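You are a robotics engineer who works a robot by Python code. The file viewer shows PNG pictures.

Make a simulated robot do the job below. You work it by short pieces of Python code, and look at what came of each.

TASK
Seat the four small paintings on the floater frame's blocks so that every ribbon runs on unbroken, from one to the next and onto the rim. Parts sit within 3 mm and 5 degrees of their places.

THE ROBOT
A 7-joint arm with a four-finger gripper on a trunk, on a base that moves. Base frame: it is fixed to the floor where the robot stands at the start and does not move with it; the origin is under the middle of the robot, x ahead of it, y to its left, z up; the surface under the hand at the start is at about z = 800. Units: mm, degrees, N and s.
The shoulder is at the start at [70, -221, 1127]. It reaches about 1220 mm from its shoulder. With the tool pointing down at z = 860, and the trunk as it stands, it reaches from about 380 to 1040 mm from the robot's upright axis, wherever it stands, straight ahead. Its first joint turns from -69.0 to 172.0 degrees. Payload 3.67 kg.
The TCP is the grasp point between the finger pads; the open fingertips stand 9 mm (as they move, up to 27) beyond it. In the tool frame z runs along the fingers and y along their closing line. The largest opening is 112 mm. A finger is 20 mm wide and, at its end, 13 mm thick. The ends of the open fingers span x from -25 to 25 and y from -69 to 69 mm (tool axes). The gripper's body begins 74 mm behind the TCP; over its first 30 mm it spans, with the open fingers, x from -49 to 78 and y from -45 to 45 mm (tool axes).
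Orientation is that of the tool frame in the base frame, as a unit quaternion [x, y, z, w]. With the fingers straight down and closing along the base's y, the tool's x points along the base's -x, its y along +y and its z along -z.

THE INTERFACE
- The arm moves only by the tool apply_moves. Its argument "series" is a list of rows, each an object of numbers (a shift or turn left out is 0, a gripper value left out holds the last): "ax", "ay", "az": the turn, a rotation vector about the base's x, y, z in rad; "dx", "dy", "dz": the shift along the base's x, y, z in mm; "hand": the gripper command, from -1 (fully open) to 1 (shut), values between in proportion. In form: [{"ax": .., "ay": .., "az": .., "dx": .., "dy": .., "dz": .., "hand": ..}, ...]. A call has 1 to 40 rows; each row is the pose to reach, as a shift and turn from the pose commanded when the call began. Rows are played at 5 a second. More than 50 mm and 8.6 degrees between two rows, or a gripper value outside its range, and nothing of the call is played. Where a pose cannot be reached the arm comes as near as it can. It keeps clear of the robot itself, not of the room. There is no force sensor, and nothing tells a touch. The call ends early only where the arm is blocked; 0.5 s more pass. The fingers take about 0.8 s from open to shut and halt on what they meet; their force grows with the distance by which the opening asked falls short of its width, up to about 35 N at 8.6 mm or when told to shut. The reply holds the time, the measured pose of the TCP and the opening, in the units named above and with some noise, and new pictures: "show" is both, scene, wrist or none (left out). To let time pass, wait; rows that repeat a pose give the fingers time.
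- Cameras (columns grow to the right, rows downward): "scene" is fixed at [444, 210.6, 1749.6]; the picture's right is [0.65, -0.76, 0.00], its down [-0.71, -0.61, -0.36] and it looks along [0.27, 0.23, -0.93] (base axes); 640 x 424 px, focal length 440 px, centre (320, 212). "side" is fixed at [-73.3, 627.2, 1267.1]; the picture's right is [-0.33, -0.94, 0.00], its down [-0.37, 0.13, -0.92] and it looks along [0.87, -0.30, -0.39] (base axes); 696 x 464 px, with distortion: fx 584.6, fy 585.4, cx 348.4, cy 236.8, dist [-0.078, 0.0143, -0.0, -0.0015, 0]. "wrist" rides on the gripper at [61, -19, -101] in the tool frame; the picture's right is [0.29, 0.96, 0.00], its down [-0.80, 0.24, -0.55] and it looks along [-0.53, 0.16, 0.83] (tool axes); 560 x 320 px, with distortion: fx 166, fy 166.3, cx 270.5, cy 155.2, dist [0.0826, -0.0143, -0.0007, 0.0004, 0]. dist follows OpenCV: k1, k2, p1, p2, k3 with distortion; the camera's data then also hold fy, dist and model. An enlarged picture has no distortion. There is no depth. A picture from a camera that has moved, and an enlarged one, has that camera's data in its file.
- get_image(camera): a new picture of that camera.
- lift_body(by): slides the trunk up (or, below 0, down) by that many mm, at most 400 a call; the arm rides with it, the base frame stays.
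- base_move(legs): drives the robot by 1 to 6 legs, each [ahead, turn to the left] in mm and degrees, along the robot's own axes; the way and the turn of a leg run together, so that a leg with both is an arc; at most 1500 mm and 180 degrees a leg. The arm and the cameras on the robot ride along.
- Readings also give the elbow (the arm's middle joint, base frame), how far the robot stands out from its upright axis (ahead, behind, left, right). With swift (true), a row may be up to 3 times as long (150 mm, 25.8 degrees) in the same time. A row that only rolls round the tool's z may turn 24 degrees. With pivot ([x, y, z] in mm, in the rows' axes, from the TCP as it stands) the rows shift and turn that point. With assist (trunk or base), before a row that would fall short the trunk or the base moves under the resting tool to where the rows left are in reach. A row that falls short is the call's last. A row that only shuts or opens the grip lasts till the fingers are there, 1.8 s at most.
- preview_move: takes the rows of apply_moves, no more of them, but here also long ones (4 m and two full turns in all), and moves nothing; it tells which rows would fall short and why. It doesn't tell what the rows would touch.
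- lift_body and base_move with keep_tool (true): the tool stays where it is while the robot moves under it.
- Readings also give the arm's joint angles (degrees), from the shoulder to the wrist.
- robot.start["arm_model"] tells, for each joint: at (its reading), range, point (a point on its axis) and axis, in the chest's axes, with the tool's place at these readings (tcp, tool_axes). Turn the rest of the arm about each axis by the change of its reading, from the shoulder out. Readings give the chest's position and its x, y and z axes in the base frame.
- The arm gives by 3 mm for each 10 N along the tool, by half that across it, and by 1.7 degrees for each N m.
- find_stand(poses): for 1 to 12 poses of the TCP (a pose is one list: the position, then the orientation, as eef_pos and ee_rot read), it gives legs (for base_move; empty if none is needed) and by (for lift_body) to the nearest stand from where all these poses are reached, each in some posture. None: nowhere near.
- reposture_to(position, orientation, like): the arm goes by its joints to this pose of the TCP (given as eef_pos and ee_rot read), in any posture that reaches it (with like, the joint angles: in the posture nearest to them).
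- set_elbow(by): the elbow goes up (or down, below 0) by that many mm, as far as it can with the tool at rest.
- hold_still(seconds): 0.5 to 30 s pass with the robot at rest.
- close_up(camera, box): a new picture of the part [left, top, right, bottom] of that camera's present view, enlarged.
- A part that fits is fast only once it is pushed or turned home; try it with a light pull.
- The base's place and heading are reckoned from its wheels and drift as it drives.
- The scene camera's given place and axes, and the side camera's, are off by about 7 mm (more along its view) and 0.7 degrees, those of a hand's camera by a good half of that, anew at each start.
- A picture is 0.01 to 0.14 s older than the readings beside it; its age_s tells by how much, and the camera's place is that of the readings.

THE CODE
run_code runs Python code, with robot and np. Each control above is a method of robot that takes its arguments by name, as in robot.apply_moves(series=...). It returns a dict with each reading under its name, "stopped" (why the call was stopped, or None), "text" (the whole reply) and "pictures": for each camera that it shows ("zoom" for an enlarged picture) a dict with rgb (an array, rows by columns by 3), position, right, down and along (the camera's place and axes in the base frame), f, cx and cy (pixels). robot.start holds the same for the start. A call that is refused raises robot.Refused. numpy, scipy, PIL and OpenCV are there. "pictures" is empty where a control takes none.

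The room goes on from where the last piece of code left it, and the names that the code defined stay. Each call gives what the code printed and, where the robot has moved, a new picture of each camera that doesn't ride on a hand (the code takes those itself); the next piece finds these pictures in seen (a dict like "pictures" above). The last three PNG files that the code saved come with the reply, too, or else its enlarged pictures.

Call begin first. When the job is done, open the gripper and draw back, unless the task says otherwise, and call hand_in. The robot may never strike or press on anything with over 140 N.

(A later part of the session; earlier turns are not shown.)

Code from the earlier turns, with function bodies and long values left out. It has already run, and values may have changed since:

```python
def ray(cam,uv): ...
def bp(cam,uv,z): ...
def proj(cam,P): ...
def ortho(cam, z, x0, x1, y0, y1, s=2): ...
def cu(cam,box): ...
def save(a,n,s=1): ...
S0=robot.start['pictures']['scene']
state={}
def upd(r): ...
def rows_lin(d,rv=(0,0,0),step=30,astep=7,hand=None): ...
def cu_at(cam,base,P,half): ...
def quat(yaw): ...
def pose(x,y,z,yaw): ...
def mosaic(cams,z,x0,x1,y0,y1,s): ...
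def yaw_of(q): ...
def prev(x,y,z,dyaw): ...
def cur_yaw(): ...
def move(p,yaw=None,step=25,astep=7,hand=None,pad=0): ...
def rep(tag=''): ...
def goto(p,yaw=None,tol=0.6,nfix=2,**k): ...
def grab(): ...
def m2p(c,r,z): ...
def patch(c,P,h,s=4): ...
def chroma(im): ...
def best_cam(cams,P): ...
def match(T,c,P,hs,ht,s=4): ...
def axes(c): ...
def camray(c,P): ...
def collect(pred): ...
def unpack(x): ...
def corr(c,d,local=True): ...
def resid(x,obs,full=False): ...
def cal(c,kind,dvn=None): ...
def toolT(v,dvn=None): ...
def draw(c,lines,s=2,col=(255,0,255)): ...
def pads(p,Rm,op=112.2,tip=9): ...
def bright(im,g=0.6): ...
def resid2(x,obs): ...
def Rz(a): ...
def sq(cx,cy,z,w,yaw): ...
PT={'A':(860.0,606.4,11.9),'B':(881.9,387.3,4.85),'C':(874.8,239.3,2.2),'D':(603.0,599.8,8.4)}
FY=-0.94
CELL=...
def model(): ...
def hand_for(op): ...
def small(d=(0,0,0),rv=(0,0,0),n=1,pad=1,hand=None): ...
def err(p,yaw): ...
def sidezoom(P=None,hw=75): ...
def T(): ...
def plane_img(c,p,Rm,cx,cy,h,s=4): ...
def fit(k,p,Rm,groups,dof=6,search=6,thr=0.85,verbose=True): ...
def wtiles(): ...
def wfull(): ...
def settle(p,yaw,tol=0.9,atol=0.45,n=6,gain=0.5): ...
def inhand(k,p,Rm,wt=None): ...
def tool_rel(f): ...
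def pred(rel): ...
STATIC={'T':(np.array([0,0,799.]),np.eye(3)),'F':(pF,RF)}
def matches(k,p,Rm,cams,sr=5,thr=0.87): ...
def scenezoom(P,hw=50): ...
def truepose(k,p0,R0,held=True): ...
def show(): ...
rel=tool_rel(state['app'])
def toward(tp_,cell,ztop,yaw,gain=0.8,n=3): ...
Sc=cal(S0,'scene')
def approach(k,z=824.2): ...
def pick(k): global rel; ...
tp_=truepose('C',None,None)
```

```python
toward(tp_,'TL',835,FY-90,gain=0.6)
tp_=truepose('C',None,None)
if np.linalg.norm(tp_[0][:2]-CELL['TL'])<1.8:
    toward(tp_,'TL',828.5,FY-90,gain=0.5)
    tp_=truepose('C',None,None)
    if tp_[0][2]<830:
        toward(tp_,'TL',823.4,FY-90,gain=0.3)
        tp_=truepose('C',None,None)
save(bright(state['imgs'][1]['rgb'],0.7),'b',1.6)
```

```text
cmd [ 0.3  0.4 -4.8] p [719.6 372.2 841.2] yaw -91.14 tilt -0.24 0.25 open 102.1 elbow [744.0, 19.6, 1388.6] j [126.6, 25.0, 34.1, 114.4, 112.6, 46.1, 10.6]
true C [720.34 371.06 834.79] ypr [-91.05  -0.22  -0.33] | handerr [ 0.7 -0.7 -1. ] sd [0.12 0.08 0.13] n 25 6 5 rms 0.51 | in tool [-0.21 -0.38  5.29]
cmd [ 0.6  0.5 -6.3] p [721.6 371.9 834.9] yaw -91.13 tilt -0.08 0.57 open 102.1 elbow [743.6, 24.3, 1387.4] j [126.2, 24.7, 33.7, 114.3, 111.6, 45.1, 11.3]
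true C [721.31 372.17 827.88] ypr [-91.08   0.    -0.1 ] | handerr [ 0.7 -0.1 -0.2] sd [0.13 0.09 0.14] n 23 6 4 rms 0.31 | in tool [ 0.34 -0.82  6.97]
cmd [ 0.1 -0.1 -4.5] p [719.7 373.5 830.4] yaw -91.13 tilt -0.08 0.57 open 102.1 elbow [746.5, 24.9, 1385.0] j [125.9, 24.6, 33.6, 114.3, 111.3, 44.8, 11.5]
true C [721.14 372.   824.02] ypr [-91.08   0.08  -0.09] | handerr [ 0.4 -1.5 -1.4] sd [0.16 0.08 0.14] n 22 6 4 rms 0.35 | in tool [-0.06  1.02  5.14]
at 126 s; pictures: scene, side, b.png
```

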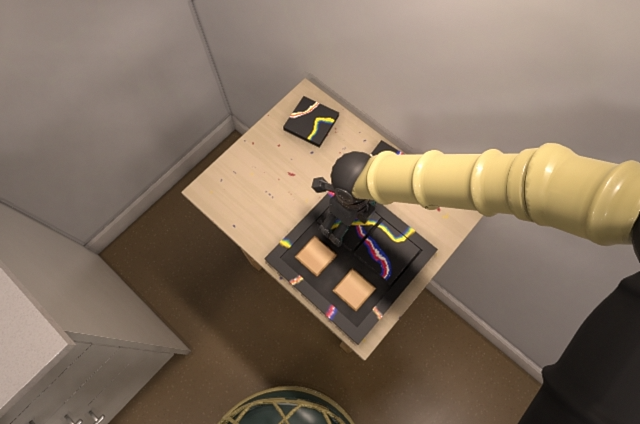

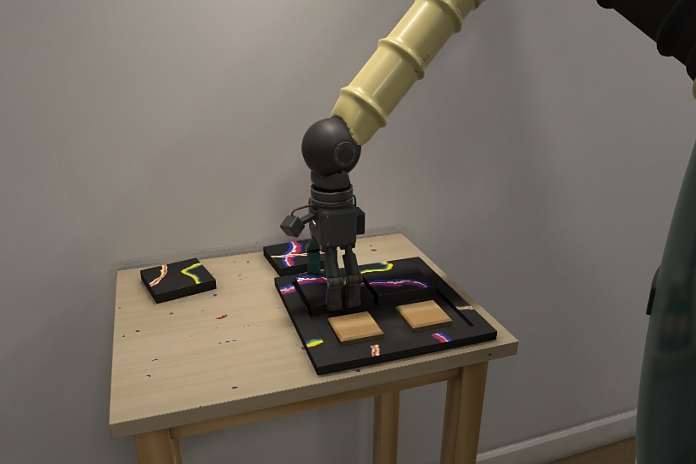

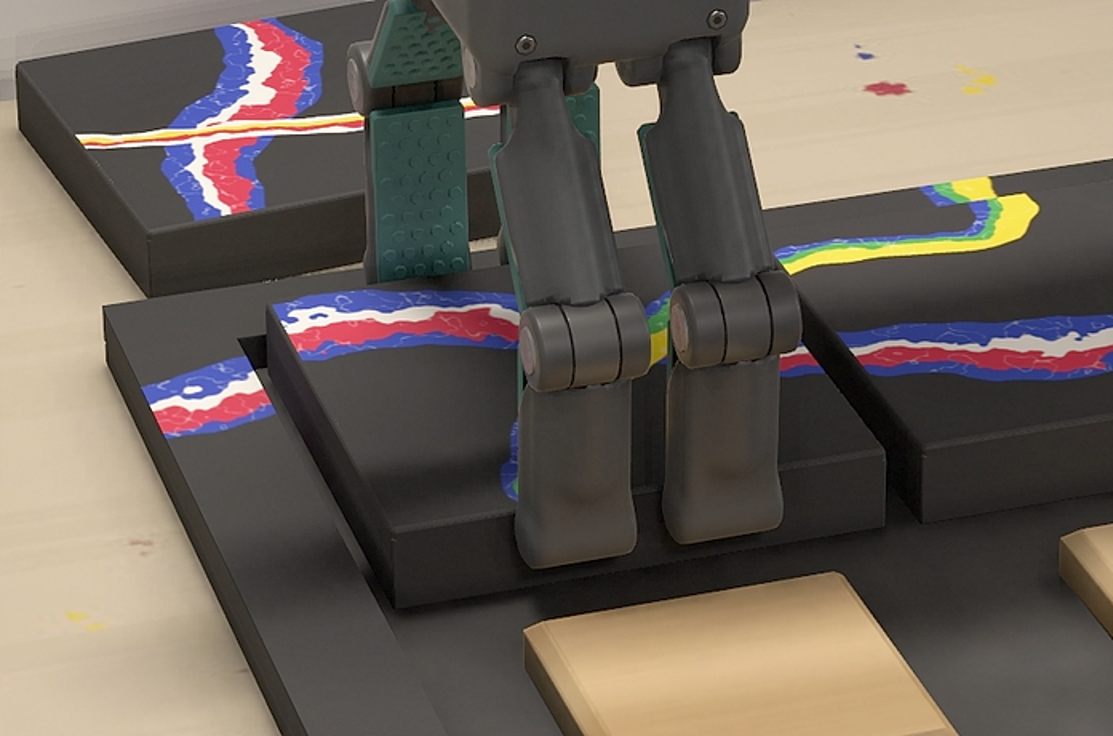

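```python
small((0,0,-0.7));small(hand=-1,pad=3);small((0,0,50),n=4);rep()
tp_=truepose('C',*tp_);STATIC['C']=tp_
move((790,380,885),4.85,step=15);rep()
f=approach('B');show()
```

```text
p [721.3 372.6 880.3] yaw -90.97 tilt -0.08 0.24 open 111.8 elbow [735.5, -1.0, 1405.4] j [129.5, 26.5, 35.8, 115.0, 114.8, 49.0, 9.2]
true C [721.12 372.05 823.15] ypr [-91.07  -0.06  -0.12] | handerr [ 0.9 -0.9  0.2] sd [0.06 0.04 0.07] n 41 22 8 rms 0.21 | in tool [ 0.57 -1.3  57.1 ]
 p [791.5 380.6 886.3] yaw 5.27 tilt 0.21 0.35 open 111.8 elbow [783.7, -49.2, 1319.5] j [119.4, 35.8, 48.0, 106.5, 108.5, 61.8, -91.8]
 p [880.8 385.7 869.6] yaw 4.58 tilt -0.36 0.33 open 111.8 elbow [793.0, -42.5, 1293.2] j [115.3, 35.8, 48.3, 95.1, 109.9, 63.3, -101.2]
settled 2 p [882.6 387.3 835.7] yaw 4.81 tilt 0.01 -0.23 open 111.8 elbow [797.5, -31.4, 1273.9] j [112.7, 34.9, 47.8, 93.8, 108.9, 61.9, -101.6]
settled 2 p [882.1 387.4 824.4] yaw 4.93 tilt -0.01 0.23 open 111.8 elbow [800.5, -30.5, 1269.5] j [111.9, 34.9, 47.6, 93.8, 108.2, 60.7, -101.3]
true B [881.96 387.33 817.22] ypr [ 4.73  0.06 -0.31] | handerr [ 0.2  0.8 -0.8] sd [0.09 0.05 0.08] n 16 23 11 rms 0.24 | in tool [ 0.3  -0.89  6.37]
at 140 s; pictures: scene, side, a.png, b.png
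```

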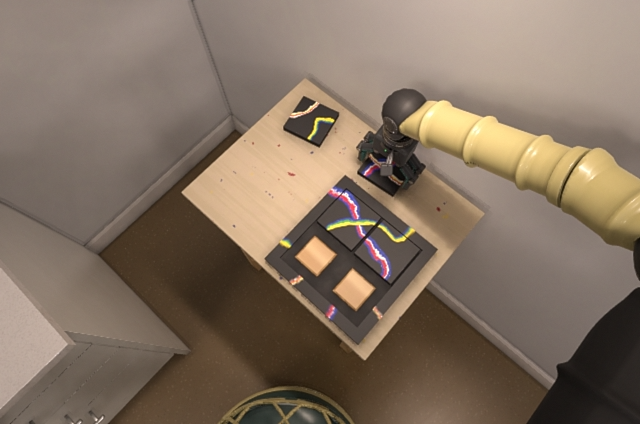

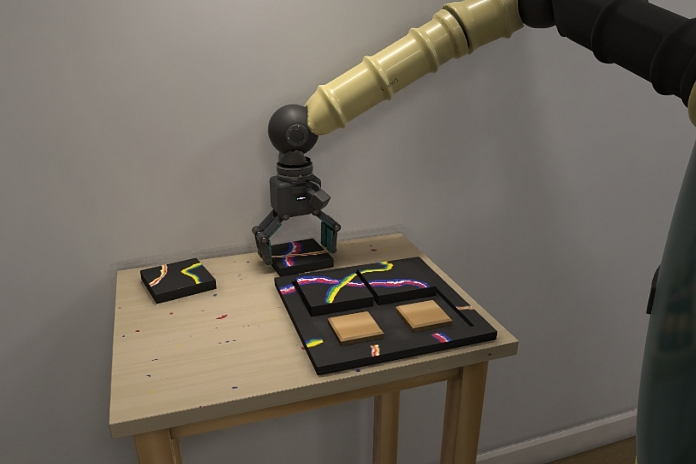

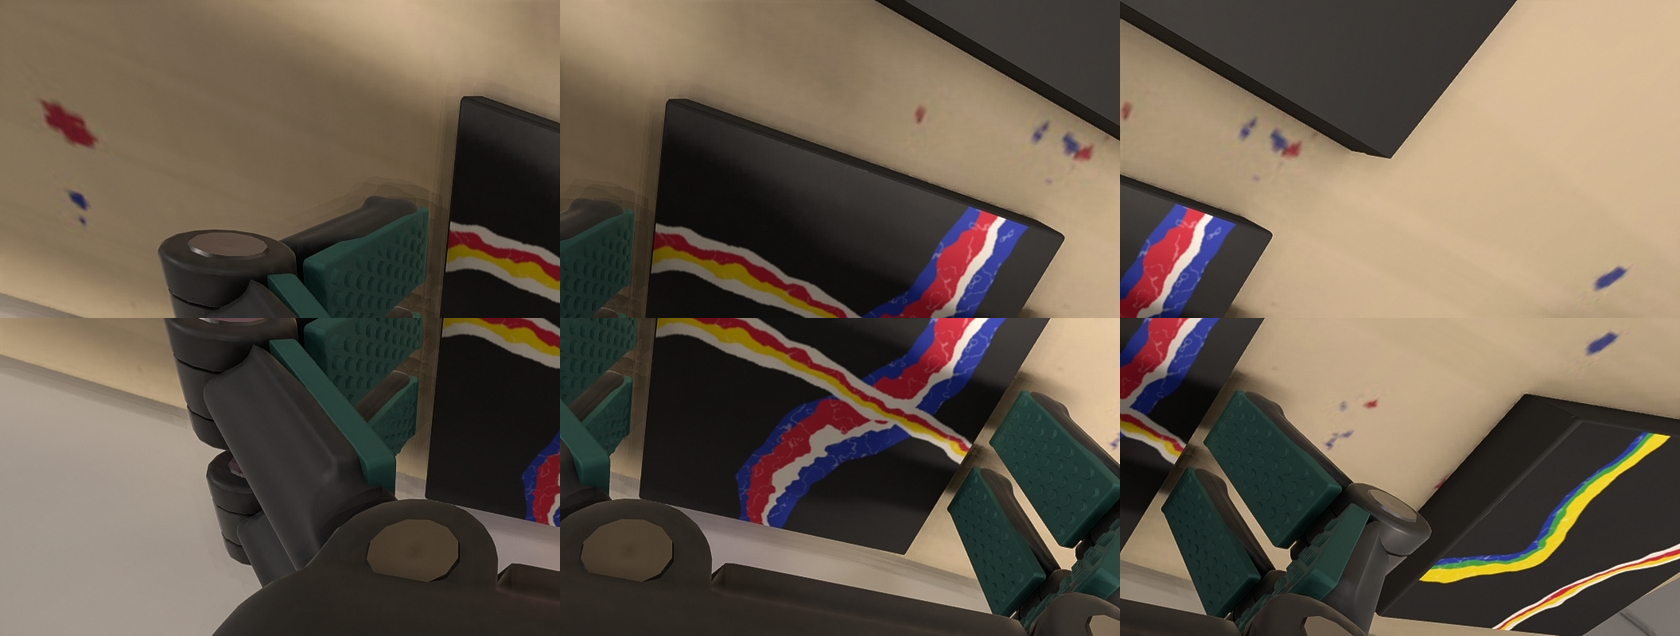

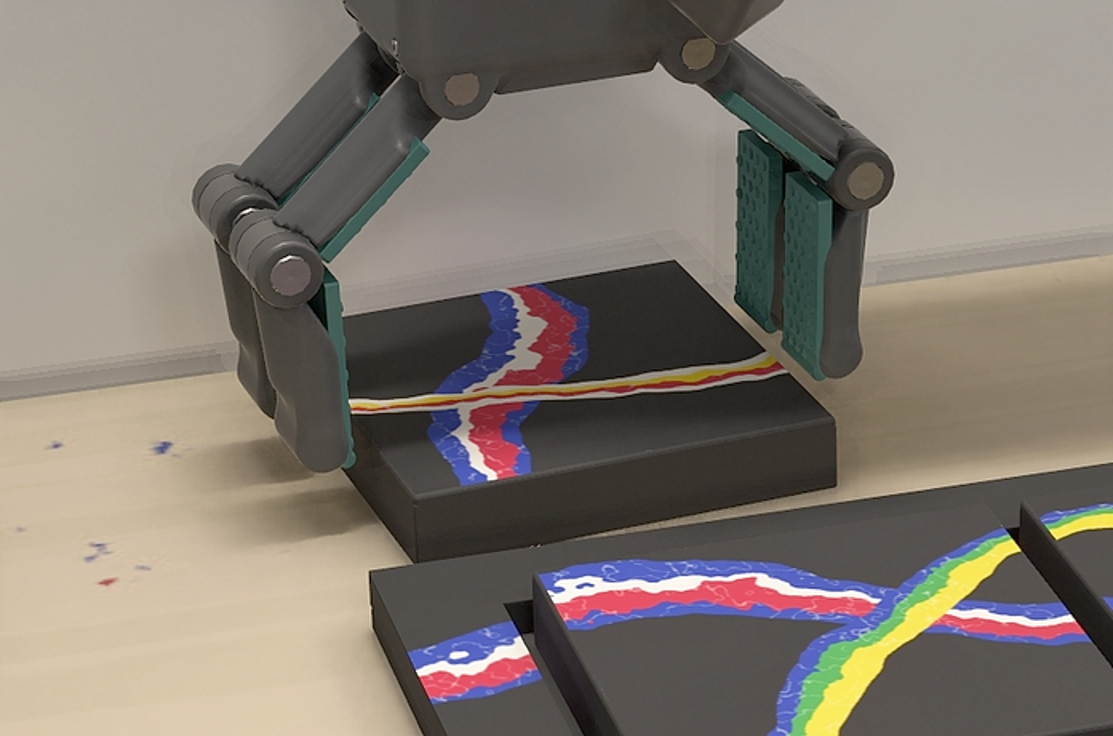

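```python
pick('B')
move((876,387,870),step=8)
move((700,380,870),step=14)
move((680,350,870),-180.94,step=12,astep=5.2);rep()
print(prev(*CELL['BR'],828,0))
move((*CELL['BR'],868),step=12,pad=1);rep()
move((*CELL['BR'],849),step=6,pad=1);rep()
tp_=truepose('B',None,None);show();print(CELL['BR'])
```

```text
closed p [883.2 387.6 824.3] yaw 4.93 tilt -0.01 0.23 open 101.9 elbow [800.7, -30.7, 1267.0] j [111.9, 35.0, 47.7, 93.8, 108.3, 60.7, -101.4]
true B [881.35 387.22 831.06] ypr [ 4.98 -0.01 -0.02] | handerr [ 0.9 -0.3 -0.9] sd [0.09 0.05 0.08] n 18 22 11 rms 0.19 | in tool [ 2.06 -0.57  6.21]
rel [ 1.2 -0.9  7.1]
 p [680.9 350.2 866.4] yaw -180.92 tilt 0.12 0.23 open 101.9 elbow [656.8, 75.6, 1480.8] j [138.1, 13.2, 22.3, 120.8, 129.3, 32.3, 92.0]
every row is in reach
 p [607.5 263.6 870. ] yaw -180.80 tilt 0.12 0.11 open 101.9 elbow [604.1, 66.4, 1530.9] j [145.6, 10.0, 16.4, 135.8, 124.2, 21.3, 99.3]
 p [609.1 262.1 849.9] yaw -181.26 tilt -0.12 -0.23 open 101.9 elbow [610.0, 90.6, 1522.5] j [143.4, 8.4, 15.1, 135.3, 123.0, 18.4, 100.7]
true B [611.06 263.26 842.86] ypr [178.68  -0.4   -0.46] | handerr [-0.9 -0.   0.3] sd [0.15 0.1  0.11] n 5 21 0 rms 0.69 | in tool [ 2.86 -1.09  7.46]
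[609.50347991 263.61135047]
at 160 s; pictures: scene, side, a.png, b.png
```

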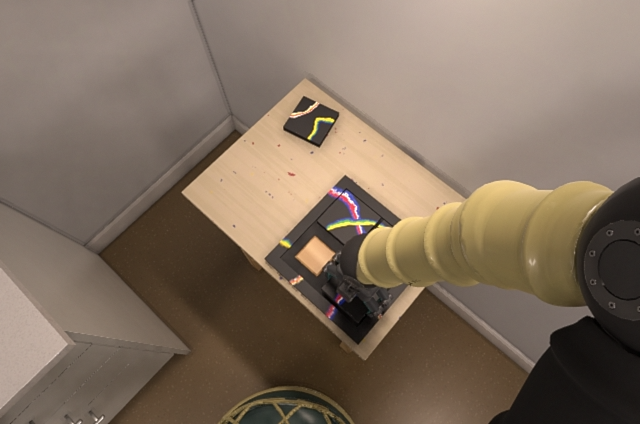

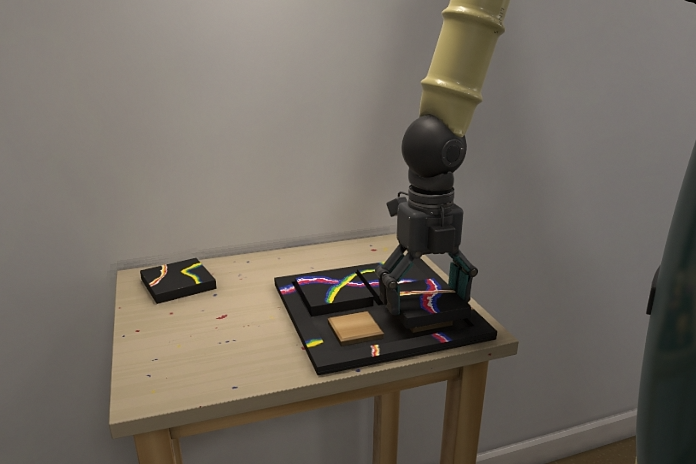

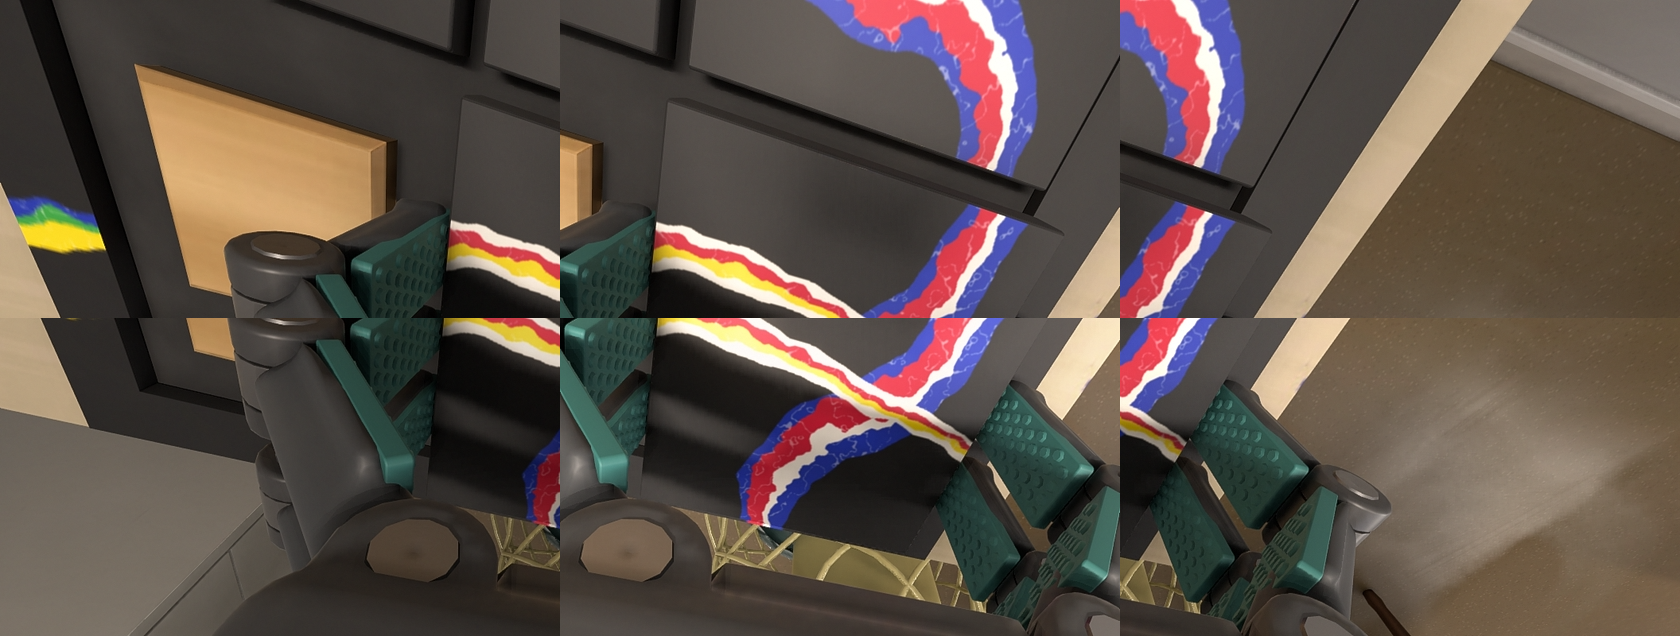

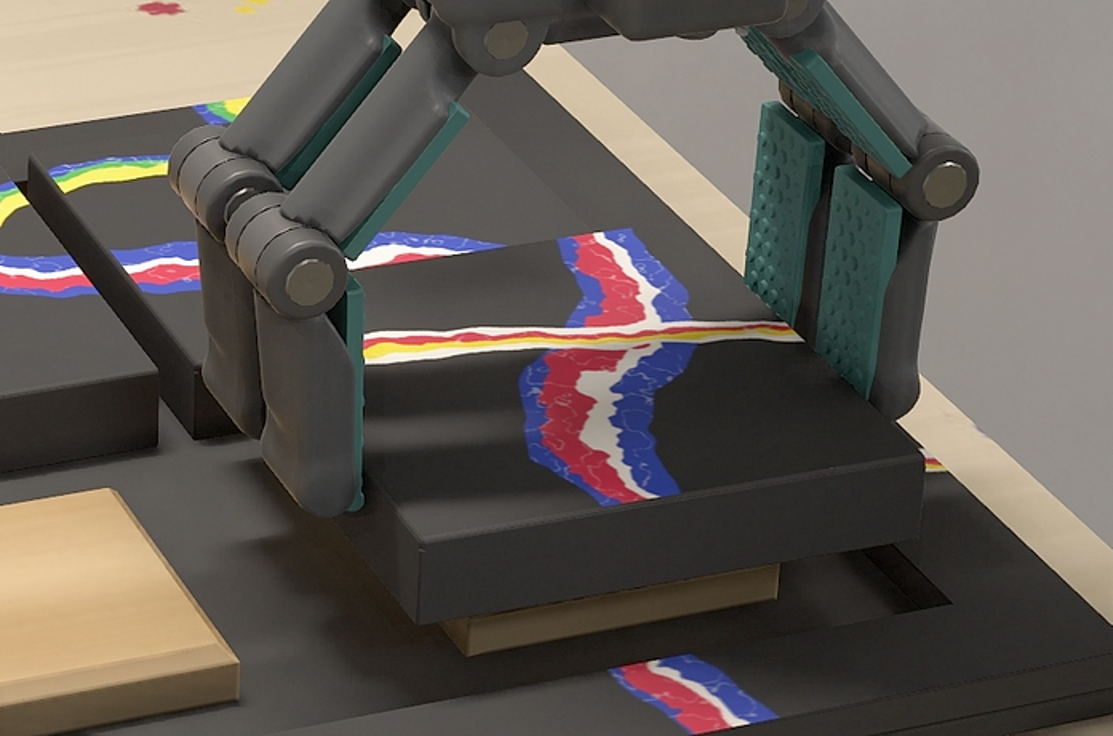

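```python
toward(tp_,'BR',835.5,FY+180,gain=0.7)
tp_=truepose('B',None,None)
if np.linalg.norm(tp_[0][:2]-CELL['BR'])<1.8:
    toward(tp_,'BR',828.5,FY+180,gain=0.5)
    tp_=truepose('B',None,None)
    if tp_[0][2]<830:
        toward(tp_,'BR',823.3,FY+180,gain=0.3)
        tp_=truepose('B',None,None)
save(bright(state['imgs'][1]['rgb'],0.7),'b',1.6)
```

```text
cmd [-1.1  0.2 -7.4] p [611.  263.8 842.6] yaw -180.80 tilt 0.12 0.11 open 101.9 elbow [607.0, 101.9, 1516.6] j [142.7, 7.1, 14.7, 135.2, 122.3, 17.3, 101.2]
true B [611.04 263.61 835.48] ypr [179.09  -0.1   -0.23] | handerr [ 0.6 -1.   0.2] sd [0.15 0.1  0.11] n 5 21 0 rms 0.79 | in tool [-0.64 -0.89  7.3 ]
cmd [-0.8 -0.  -7. ] p [608.6 262.5 835.2] yaw -180.92 tilt -0.11 0.12 open 101.9 elbow [605.5, 111.3, 1511.8] j [141.9, 6.2, 14.1, 135.1, 121.8, 15.9, 101.9]
true B [610.36 263.22 827.3 ] ypr [179.18  -0.16  -0.07] | handerr [ 0.6  2.1 -0.1] sd [0.16 0.11 0.13] n 3 21 0 rms 0.77 | in tool [1.21 1.31 7.62]
cmd [-0.3  0.1 -4. ] p [610.8 262.5 830.3] yaw -181.03 tilt 0.12 0.34 open 101.9 elbow [610.1, 119.7, 1511.4] j [141.4, 5.7, 13.9, 134.9, 121.6, 15.5, 102.2]
true B [610.55 263.72 823.36] ypr [179.04  -0.11   0.01] | handerr [-0.9 -1.2  0.7] sd [0.17 0.1  0.13] n 4 21 0 rms 0.69 | in tool [ 0.61 -2.47  7.52]
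at 164 s; pictures: scene, side, b.png
```

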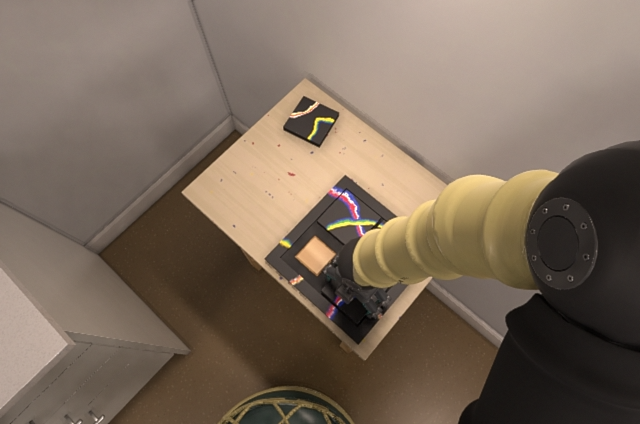

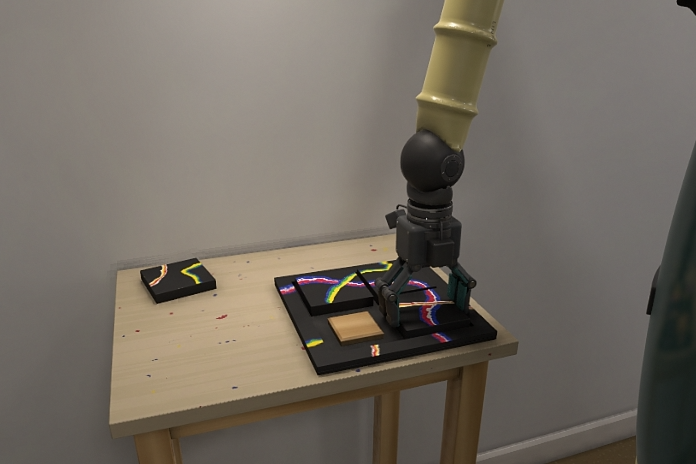

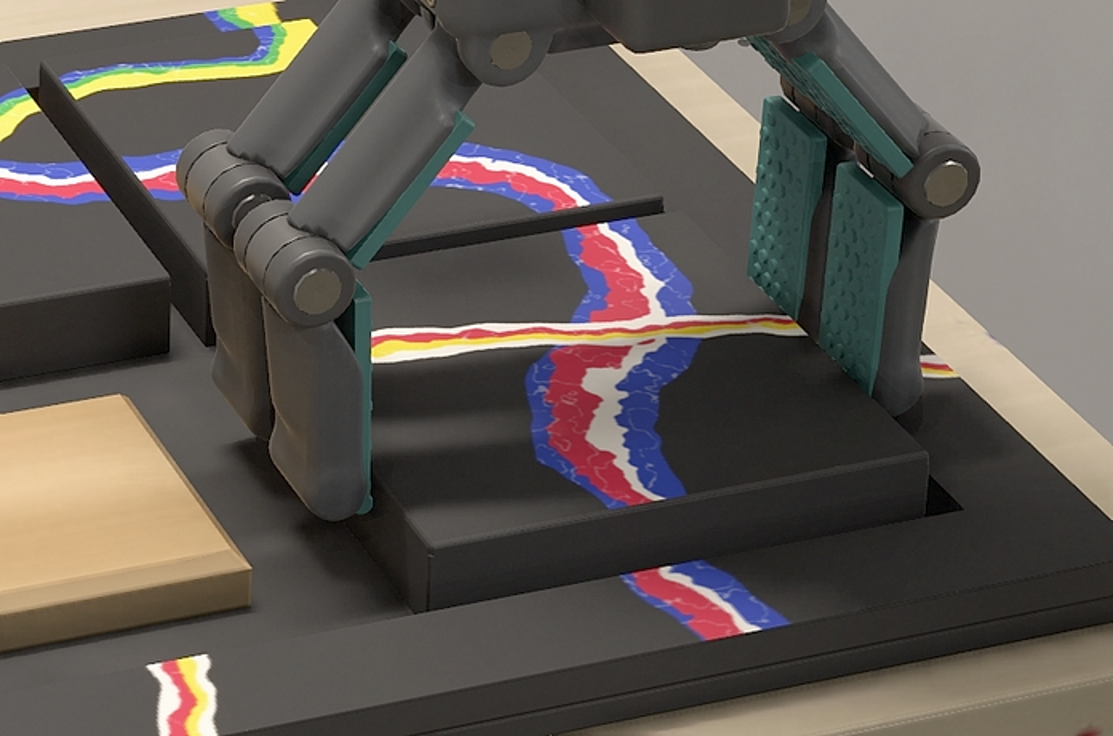

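```python
small(hand=-1,pad=3);small((0,0,50),n=4);rep()
tp_=truepose('B',*tp_);STATIC['B']=tp_
move((700,400,890),-130,step=20)
move((770,560,890),11.9,step=20);rep()
print(prev(860,606.4,825,0))
f=approach('A',825.6);show()
```

```text
p [608.6 264.9 880.8] yaw -181.03 tilt 0.23 0.23 open 112.1 elbow [607.3, 54.0, 1532.2] j [146.5, 11.5, 17.6, 135.7, 124.8, 23.6, 98.9]
true B [610.61 263.6  823.23] ypr [179.02   0.13  -0.14] | handerr [ 0.3 -0.5 -1.2] sd [0.11 0.07 0.09] n 8 23 2 rms 0.25 | in tool [ 1.36  0.2  56.32]
 p [770.8 560.3 889.5] yaw 12.40 tilt 0.29 -0.54 open 112.1 elbow [771.3, 109.4, 1273.1] j [109.0, 19.7, 59.9, 86.5, 110.9, 69.5, -98.1]
every row is in reach
 p [859.7 608.9 871.9] yaw 11.71 tilt -0.02 0.23 open 112.1 elbow [763.8, 155.0, 1227.7] j [103.2, 15.1, 60.9, 68.2, 112.4, 71.7, -109.4]
settled 2 p [859.7 606.5 834.7] yaw 11.71 tilt -0.04 0.34 open 112.1 elbow [768.7, 156.3, 1207.7] j [101.0, 15.0, 60.2, 68.0, 111.1, 69.7, -109.2]
settled 1 p [860.9 606.5 825.8] yaw 11.82 tilt 0.14 -0.22 open 112.1 elbow [767.7, 159.8, 1206.5] j [100.4, 14.6, 60.0, 67.3, 110.9, 69.7, -109.4]
true A [860.11 606.46 817.17] ypr [11.96 -0.02  0.19] | handerr [ 0.3  0.1 -0.3] sd [0.12 0.06 0.1 ] n 2 15 5 rms 0.11 | in tool [1.12 0.06 8.15]
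at 181 s; pictures: scene, side, a.png, b.png
```

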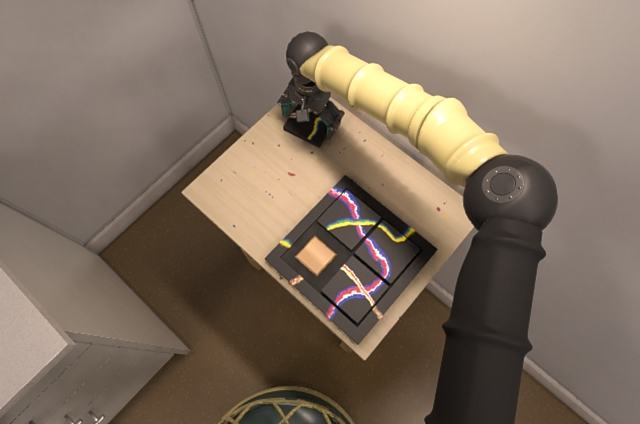

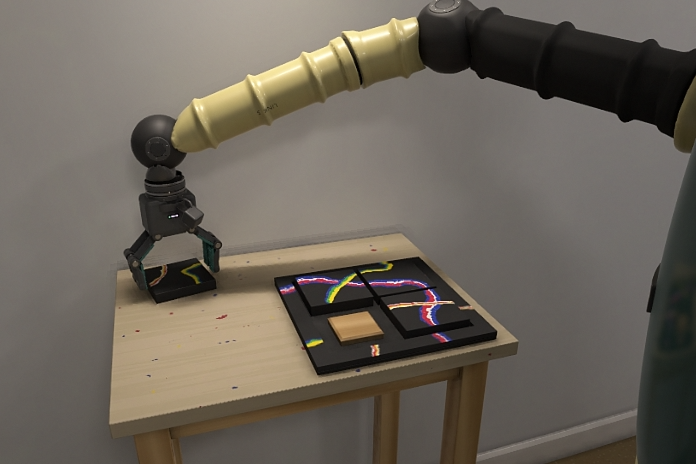

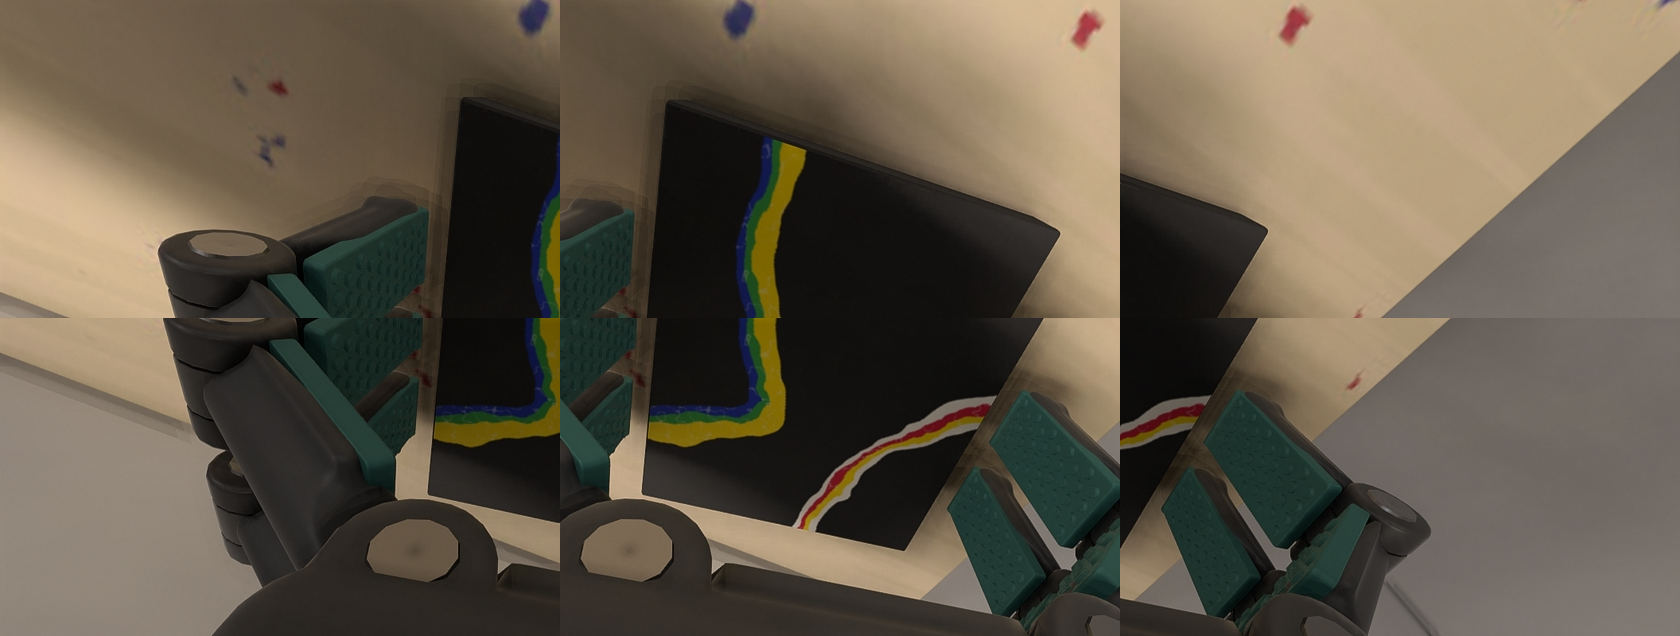

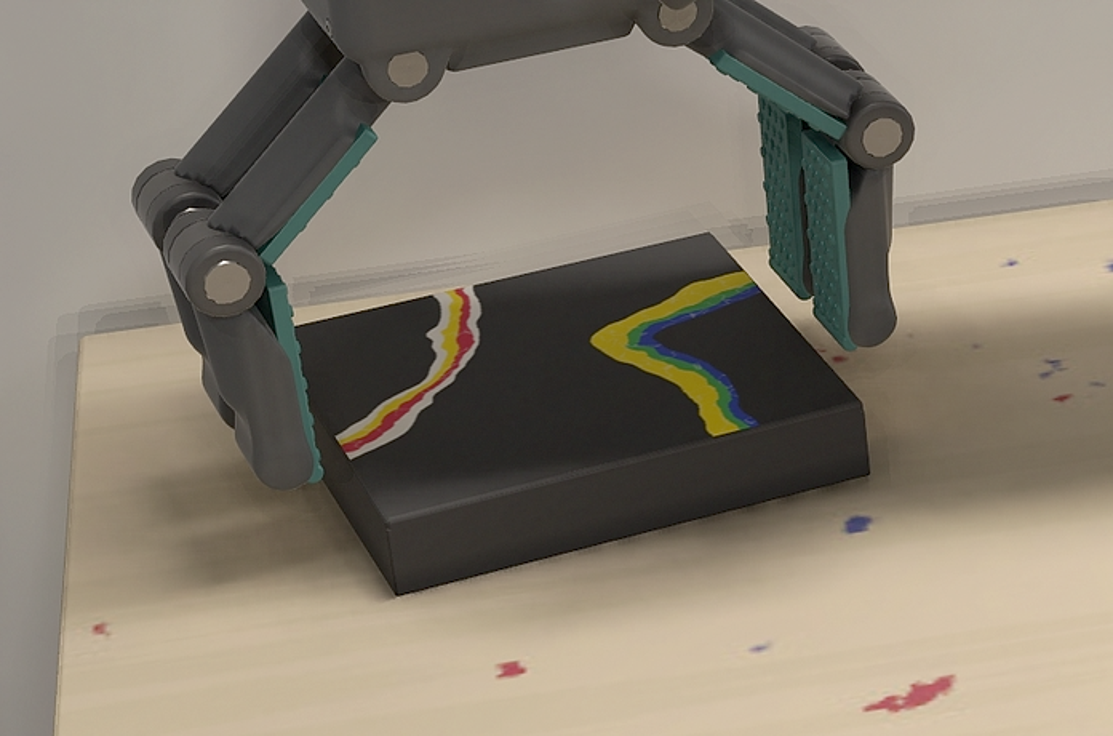

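```python
pick('A')
move((850,603,860),step=8)
move((720,560,860),step=14)
move((680,540,866),-180.94,step=12,astep=5.2);rep()
f=truepose('A',None,None);rel=tool_rel(f)
print(prev(*CELL['BL'],834,0))
move((*CELL['BL'],868),step=12,pad=1);rep()
move((*CELL['BL'],851),step=6,pad=1);rep()
tp_=truepose('A',None,None);show();print(CELL['BL'])
```

```text
closed p [860.6 606.2 826.2] yaw 11.93 tilt 0.26 -0.32 open 102.0 elbow [767.7, 159.8, 1206.5] j [100.4, 14.6, 60.0, 67.3, 111.0, 69.8, -109.4]
true A [858.72 605.68 830.77] ypr [11.89 -0.16  0.3 ] | handerr [0.4 0.  0.1] sd [0.12 0.06 0.09] n 4 15 5 rms 0.20 | in tool [2.13 0.53 9.47]
rel [1.7 0.5 9.3]
 p [676.9 538.9 868.1] yaw -180.92 tilt 0.00 0.11 open 102.0 elbow [639.6, 201.1, 1426.6] j [128.6, 1.6, 31.8, 98.6, 140.6, 42.4, 88.5]
true A [679.08 540.74 858.7 ] ypr [179.16  -0.15   0.71] | handerr [-0.1  0.4  0.2] sd [0.12 0.06 0.1 ] n 56 15 2 rms 0.20 | in tool [ 2.43 -1.34  9.82]
every row is in reach
 p [613.2 373.8 867.8] yaw -180.80 tilt 0.00 0.23 open 102.0 elbow [599.7, 132.8, 1507.7] j [140.5, 4.6, 24.1, 124.0, 136.0, 27.3, 94.2]
 p [610.9 375.8 850.1] yaw -180.80 tilt 0.23 -0.12 open 102.0 elbow [600.4, 147.2, 1497.2] j [139.3, 2.8, 23.1, 124.2, 134.9, 24.5, 95.6]
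true A [611.94 375.15 841.94] ypr [179.21   0.25   0.56] | handerr [-0.2 -0.2  0.2] sd [0.09 0.07 0.1 ] n 27 15 2 rms 0.26 | in tool [1.21 0.   8.7 ]
[611.31135047 373.79652009]
at 202 s; pictures: scene, side, a.png, b.png
```

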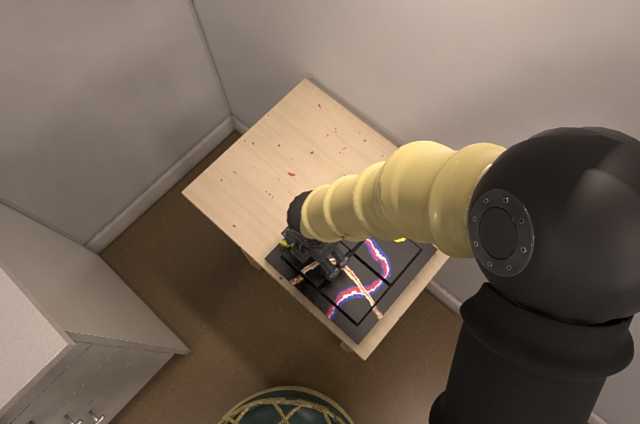

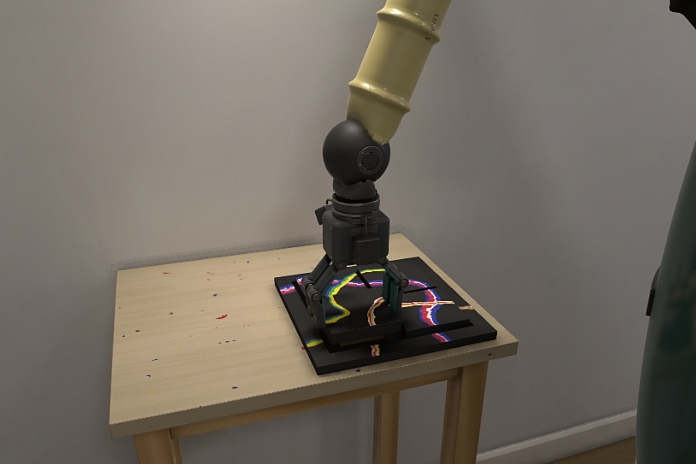

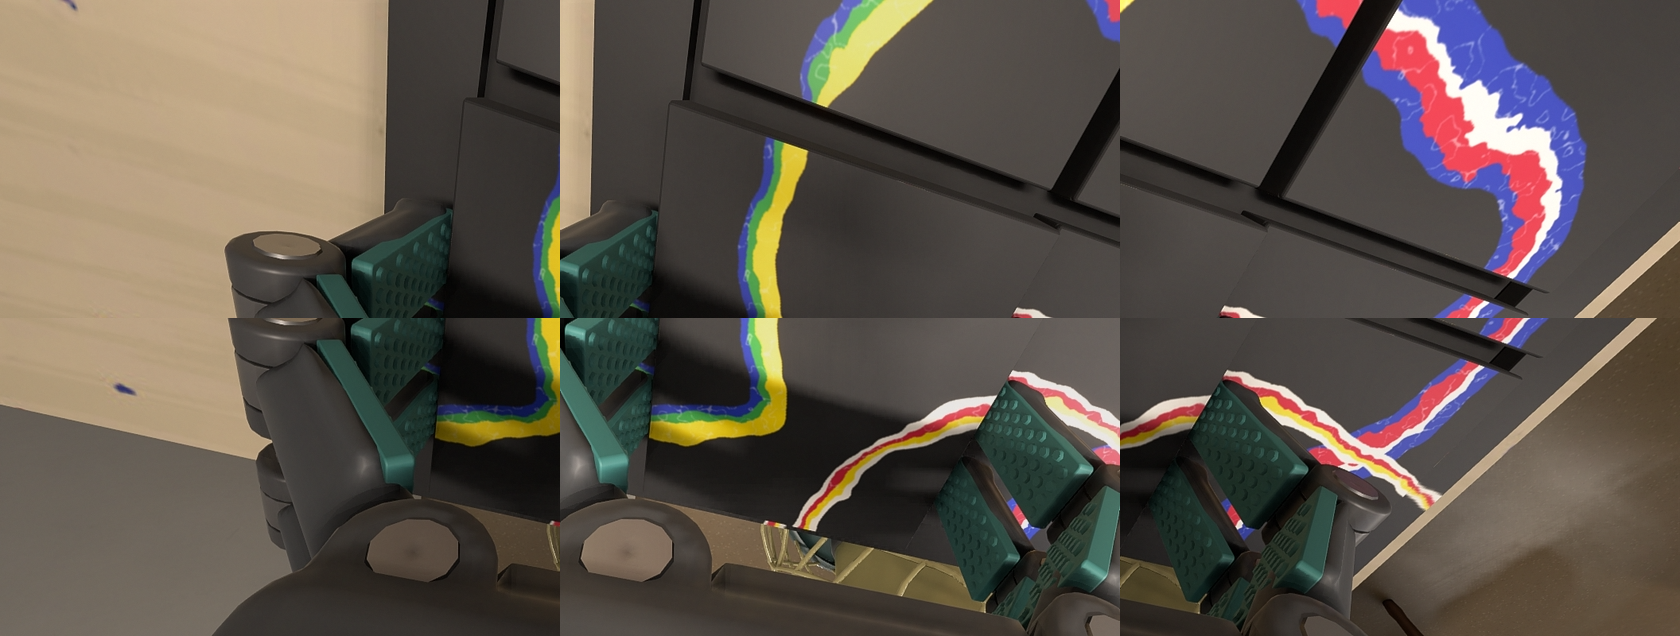

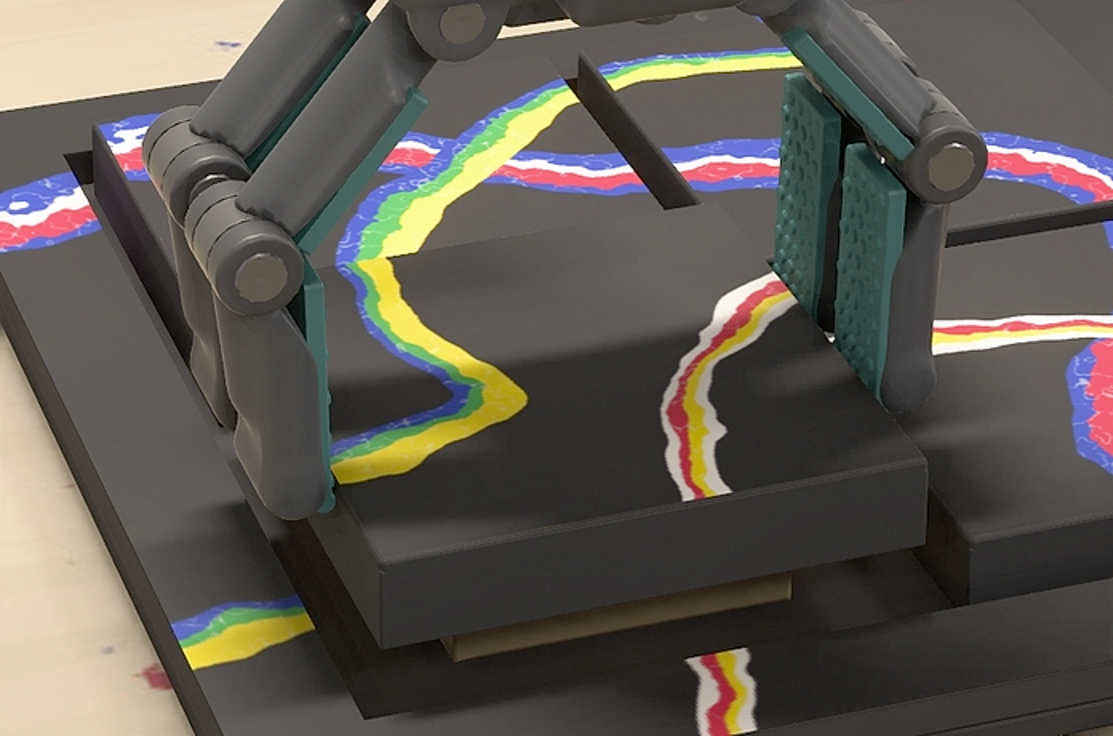

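```python
toward(tp_,'BL',835.5,FY+180,gain=0.7)
tp_=truepose('A',None,None)
if np.linalg.norm(tp_[0][:2]-CELL['BL'])<1.8:
    toward(tp_,'BL',830.0,FY+180,gain=0.5)
    tp_=truepose('A',None,None)
save(bright(state['imgs'][1]['rgb'],0.7),'b',1.6)
c=sidezoom(np.r_[CELL['BL'],825]+[0,-56,0],58);save(bright(c['rgb'],0.6),'c',1.6)
```

```text
cmd [-0.4 -0.9 -6.4] p [609.3 374.5 844.3] yaw -180.80 tilt -0.00 -0.46 open 102.0 elbow [601.4, 154.6, 1497.8] j [138.6, 2.6, 22.8, 124.3, 134.6, 23.4, 95.8]
true A [610.76 374.75 834.7 ] ypr [179.2   -0.66   0.18] | handerr [-0.1  0.   1.5] sd [0.11 0.07 0.13] n 26 15 2 rms 0.34 | in tool [ 1.52 -0.43 11.43]
cmd [ 0.3 -0.5 -4.7] p [610.3 374.2 840. ] yaw -181.15 tilt 0.34 -0.81 open 102.0 elbow [601.7, 161.1, 1492.7] j [138.5, 2.0, 22.2, 124.4, 134.3, 22.2, 96.5]
true A [611.75 374.43 830.5 ] ypr [178.85  -0.1   -0.13] | handerr [-0.6  0.8  0.4] sd [0.1  0.07 0.13] n 26 15 2 rms 0.35 | in tool [2.16 0.76 9.96]
at 205 s; pictures: scene, side, b.png, c.png
```

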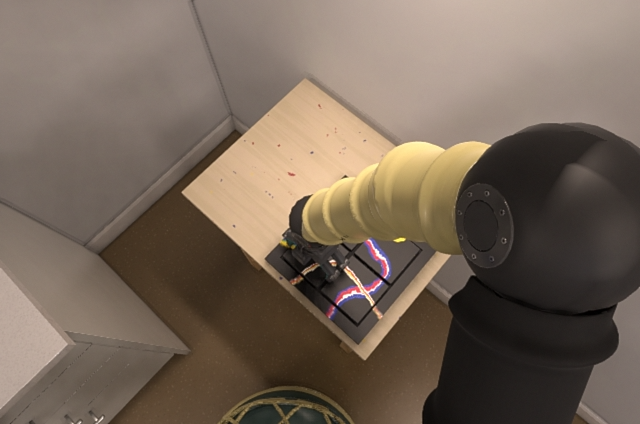

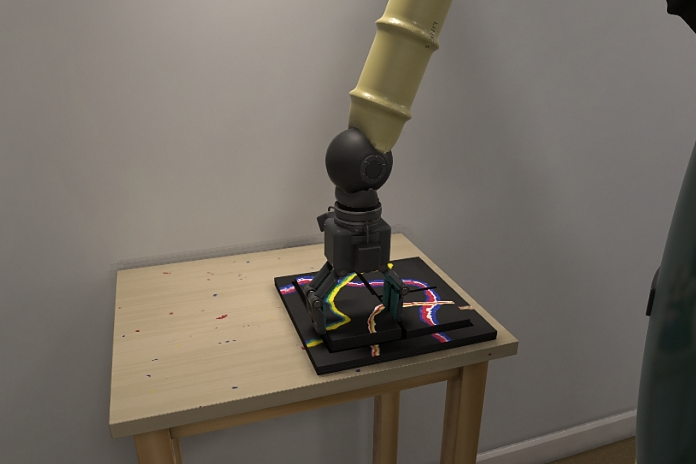

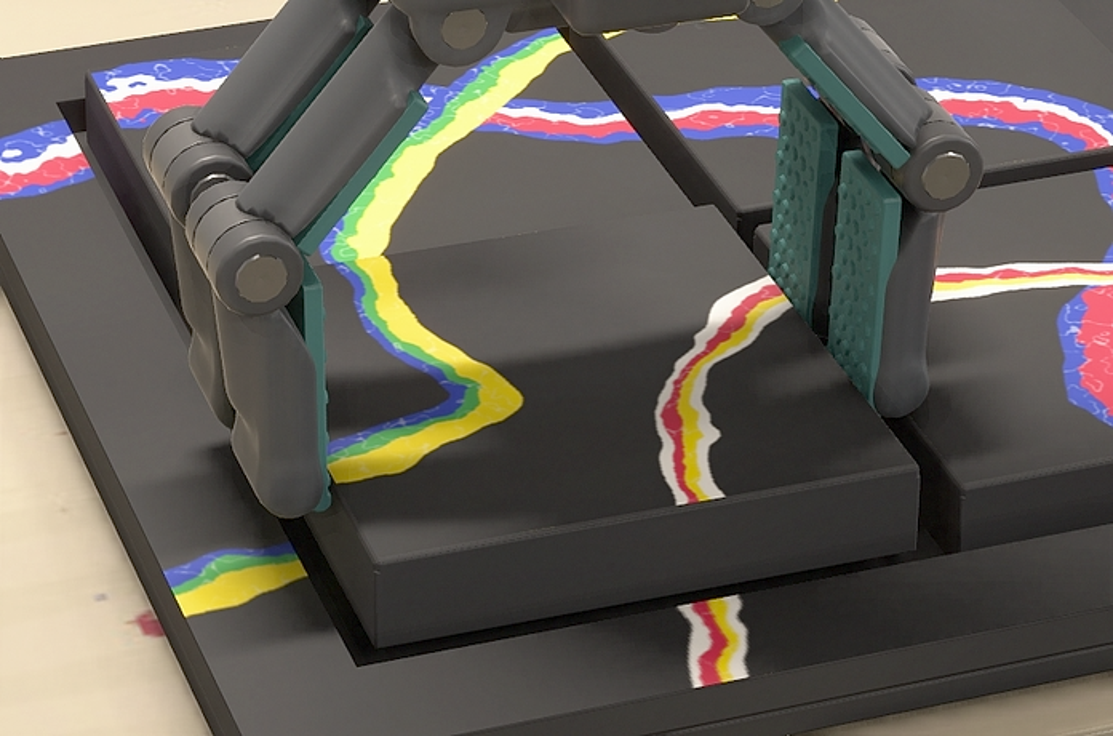

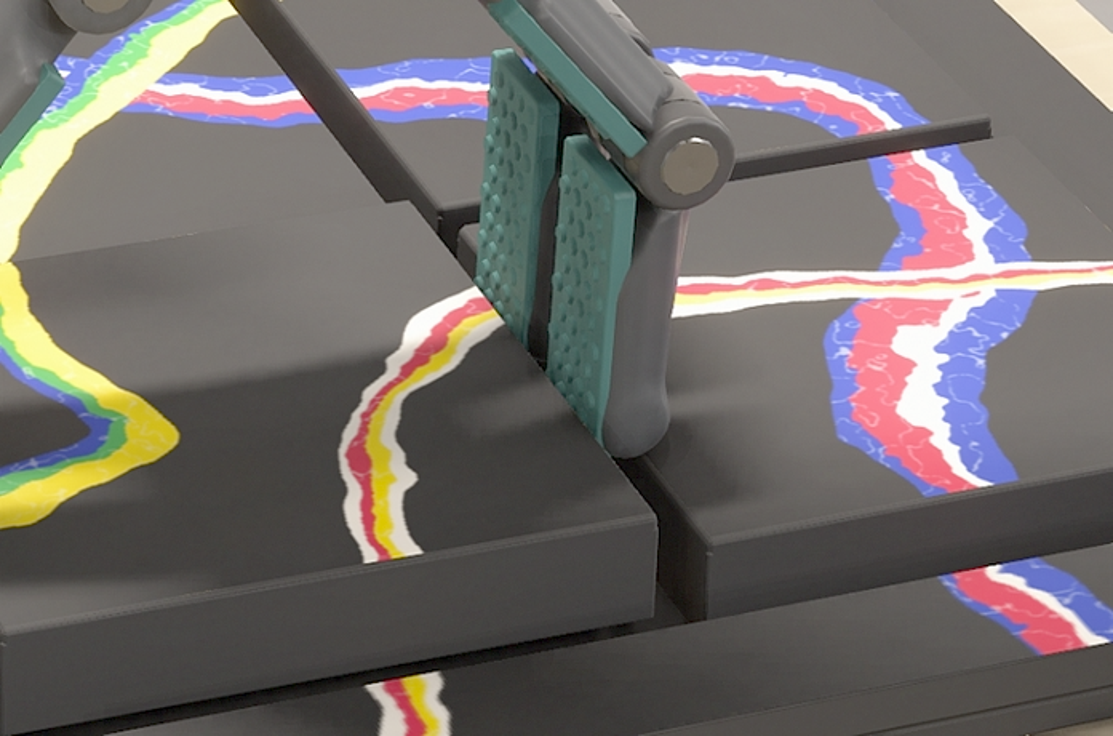

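```python
small((0,0,-1.2))
tp_=truepose('A',None,None)
rows=[dict(hand=hand_for(o)) for o in (98.5,98.5,102,102,102,105.5,105.5,109,112.2,112.2)]
r=upd(robot.apply_moves(series=rows));rep()
small((0,0,55),n=5);rep()
tp_=truepose('A',np.r_[tp_[0][:2],823.5],tp_[1]);STATIC['A']=tp_
save(bright(state['imgs'][1]['rgb'],0.7),'b',1.6)
```

```text
true A [611.89 374.2  829.31] ypr [178.82  -0.44   0.17] | handerr [ 0.5 -0.1  1.4] sd [0.1  0.07 0.13] n 25 15 2 rms 0.35 | in tool [ 1.07  0.52 10.48]
 p [611.  373.4 837. ] yaw -180.92 tilt 0.22 -0.57 open 112.1 elbow [601.7, 159.7, 1491.3] j [138.2, 2.0, 22.2, 124.3, 134.1, 22.2, 96.4]
 p [612.6 373.3 892.8] yaw -180.92 tilt 0.22 -0.57 open 112.1 elbow [599.1, 109.5, 1519.9] j [142.8, 6.4, 25.4, 124.9, 136.1, 29.0, 94.5]
true A [611.79 374.53 823.17] ypr [178.58  -0.28   0.08] | handerr [-1.4 -0.6  0.2] sd [0.09 0.06 0.09] n 32 15 3 rms 0.48 | in tool [ 0.33 -1.24 69.93]
at 210 s; pictures: scene, side, b.png
```

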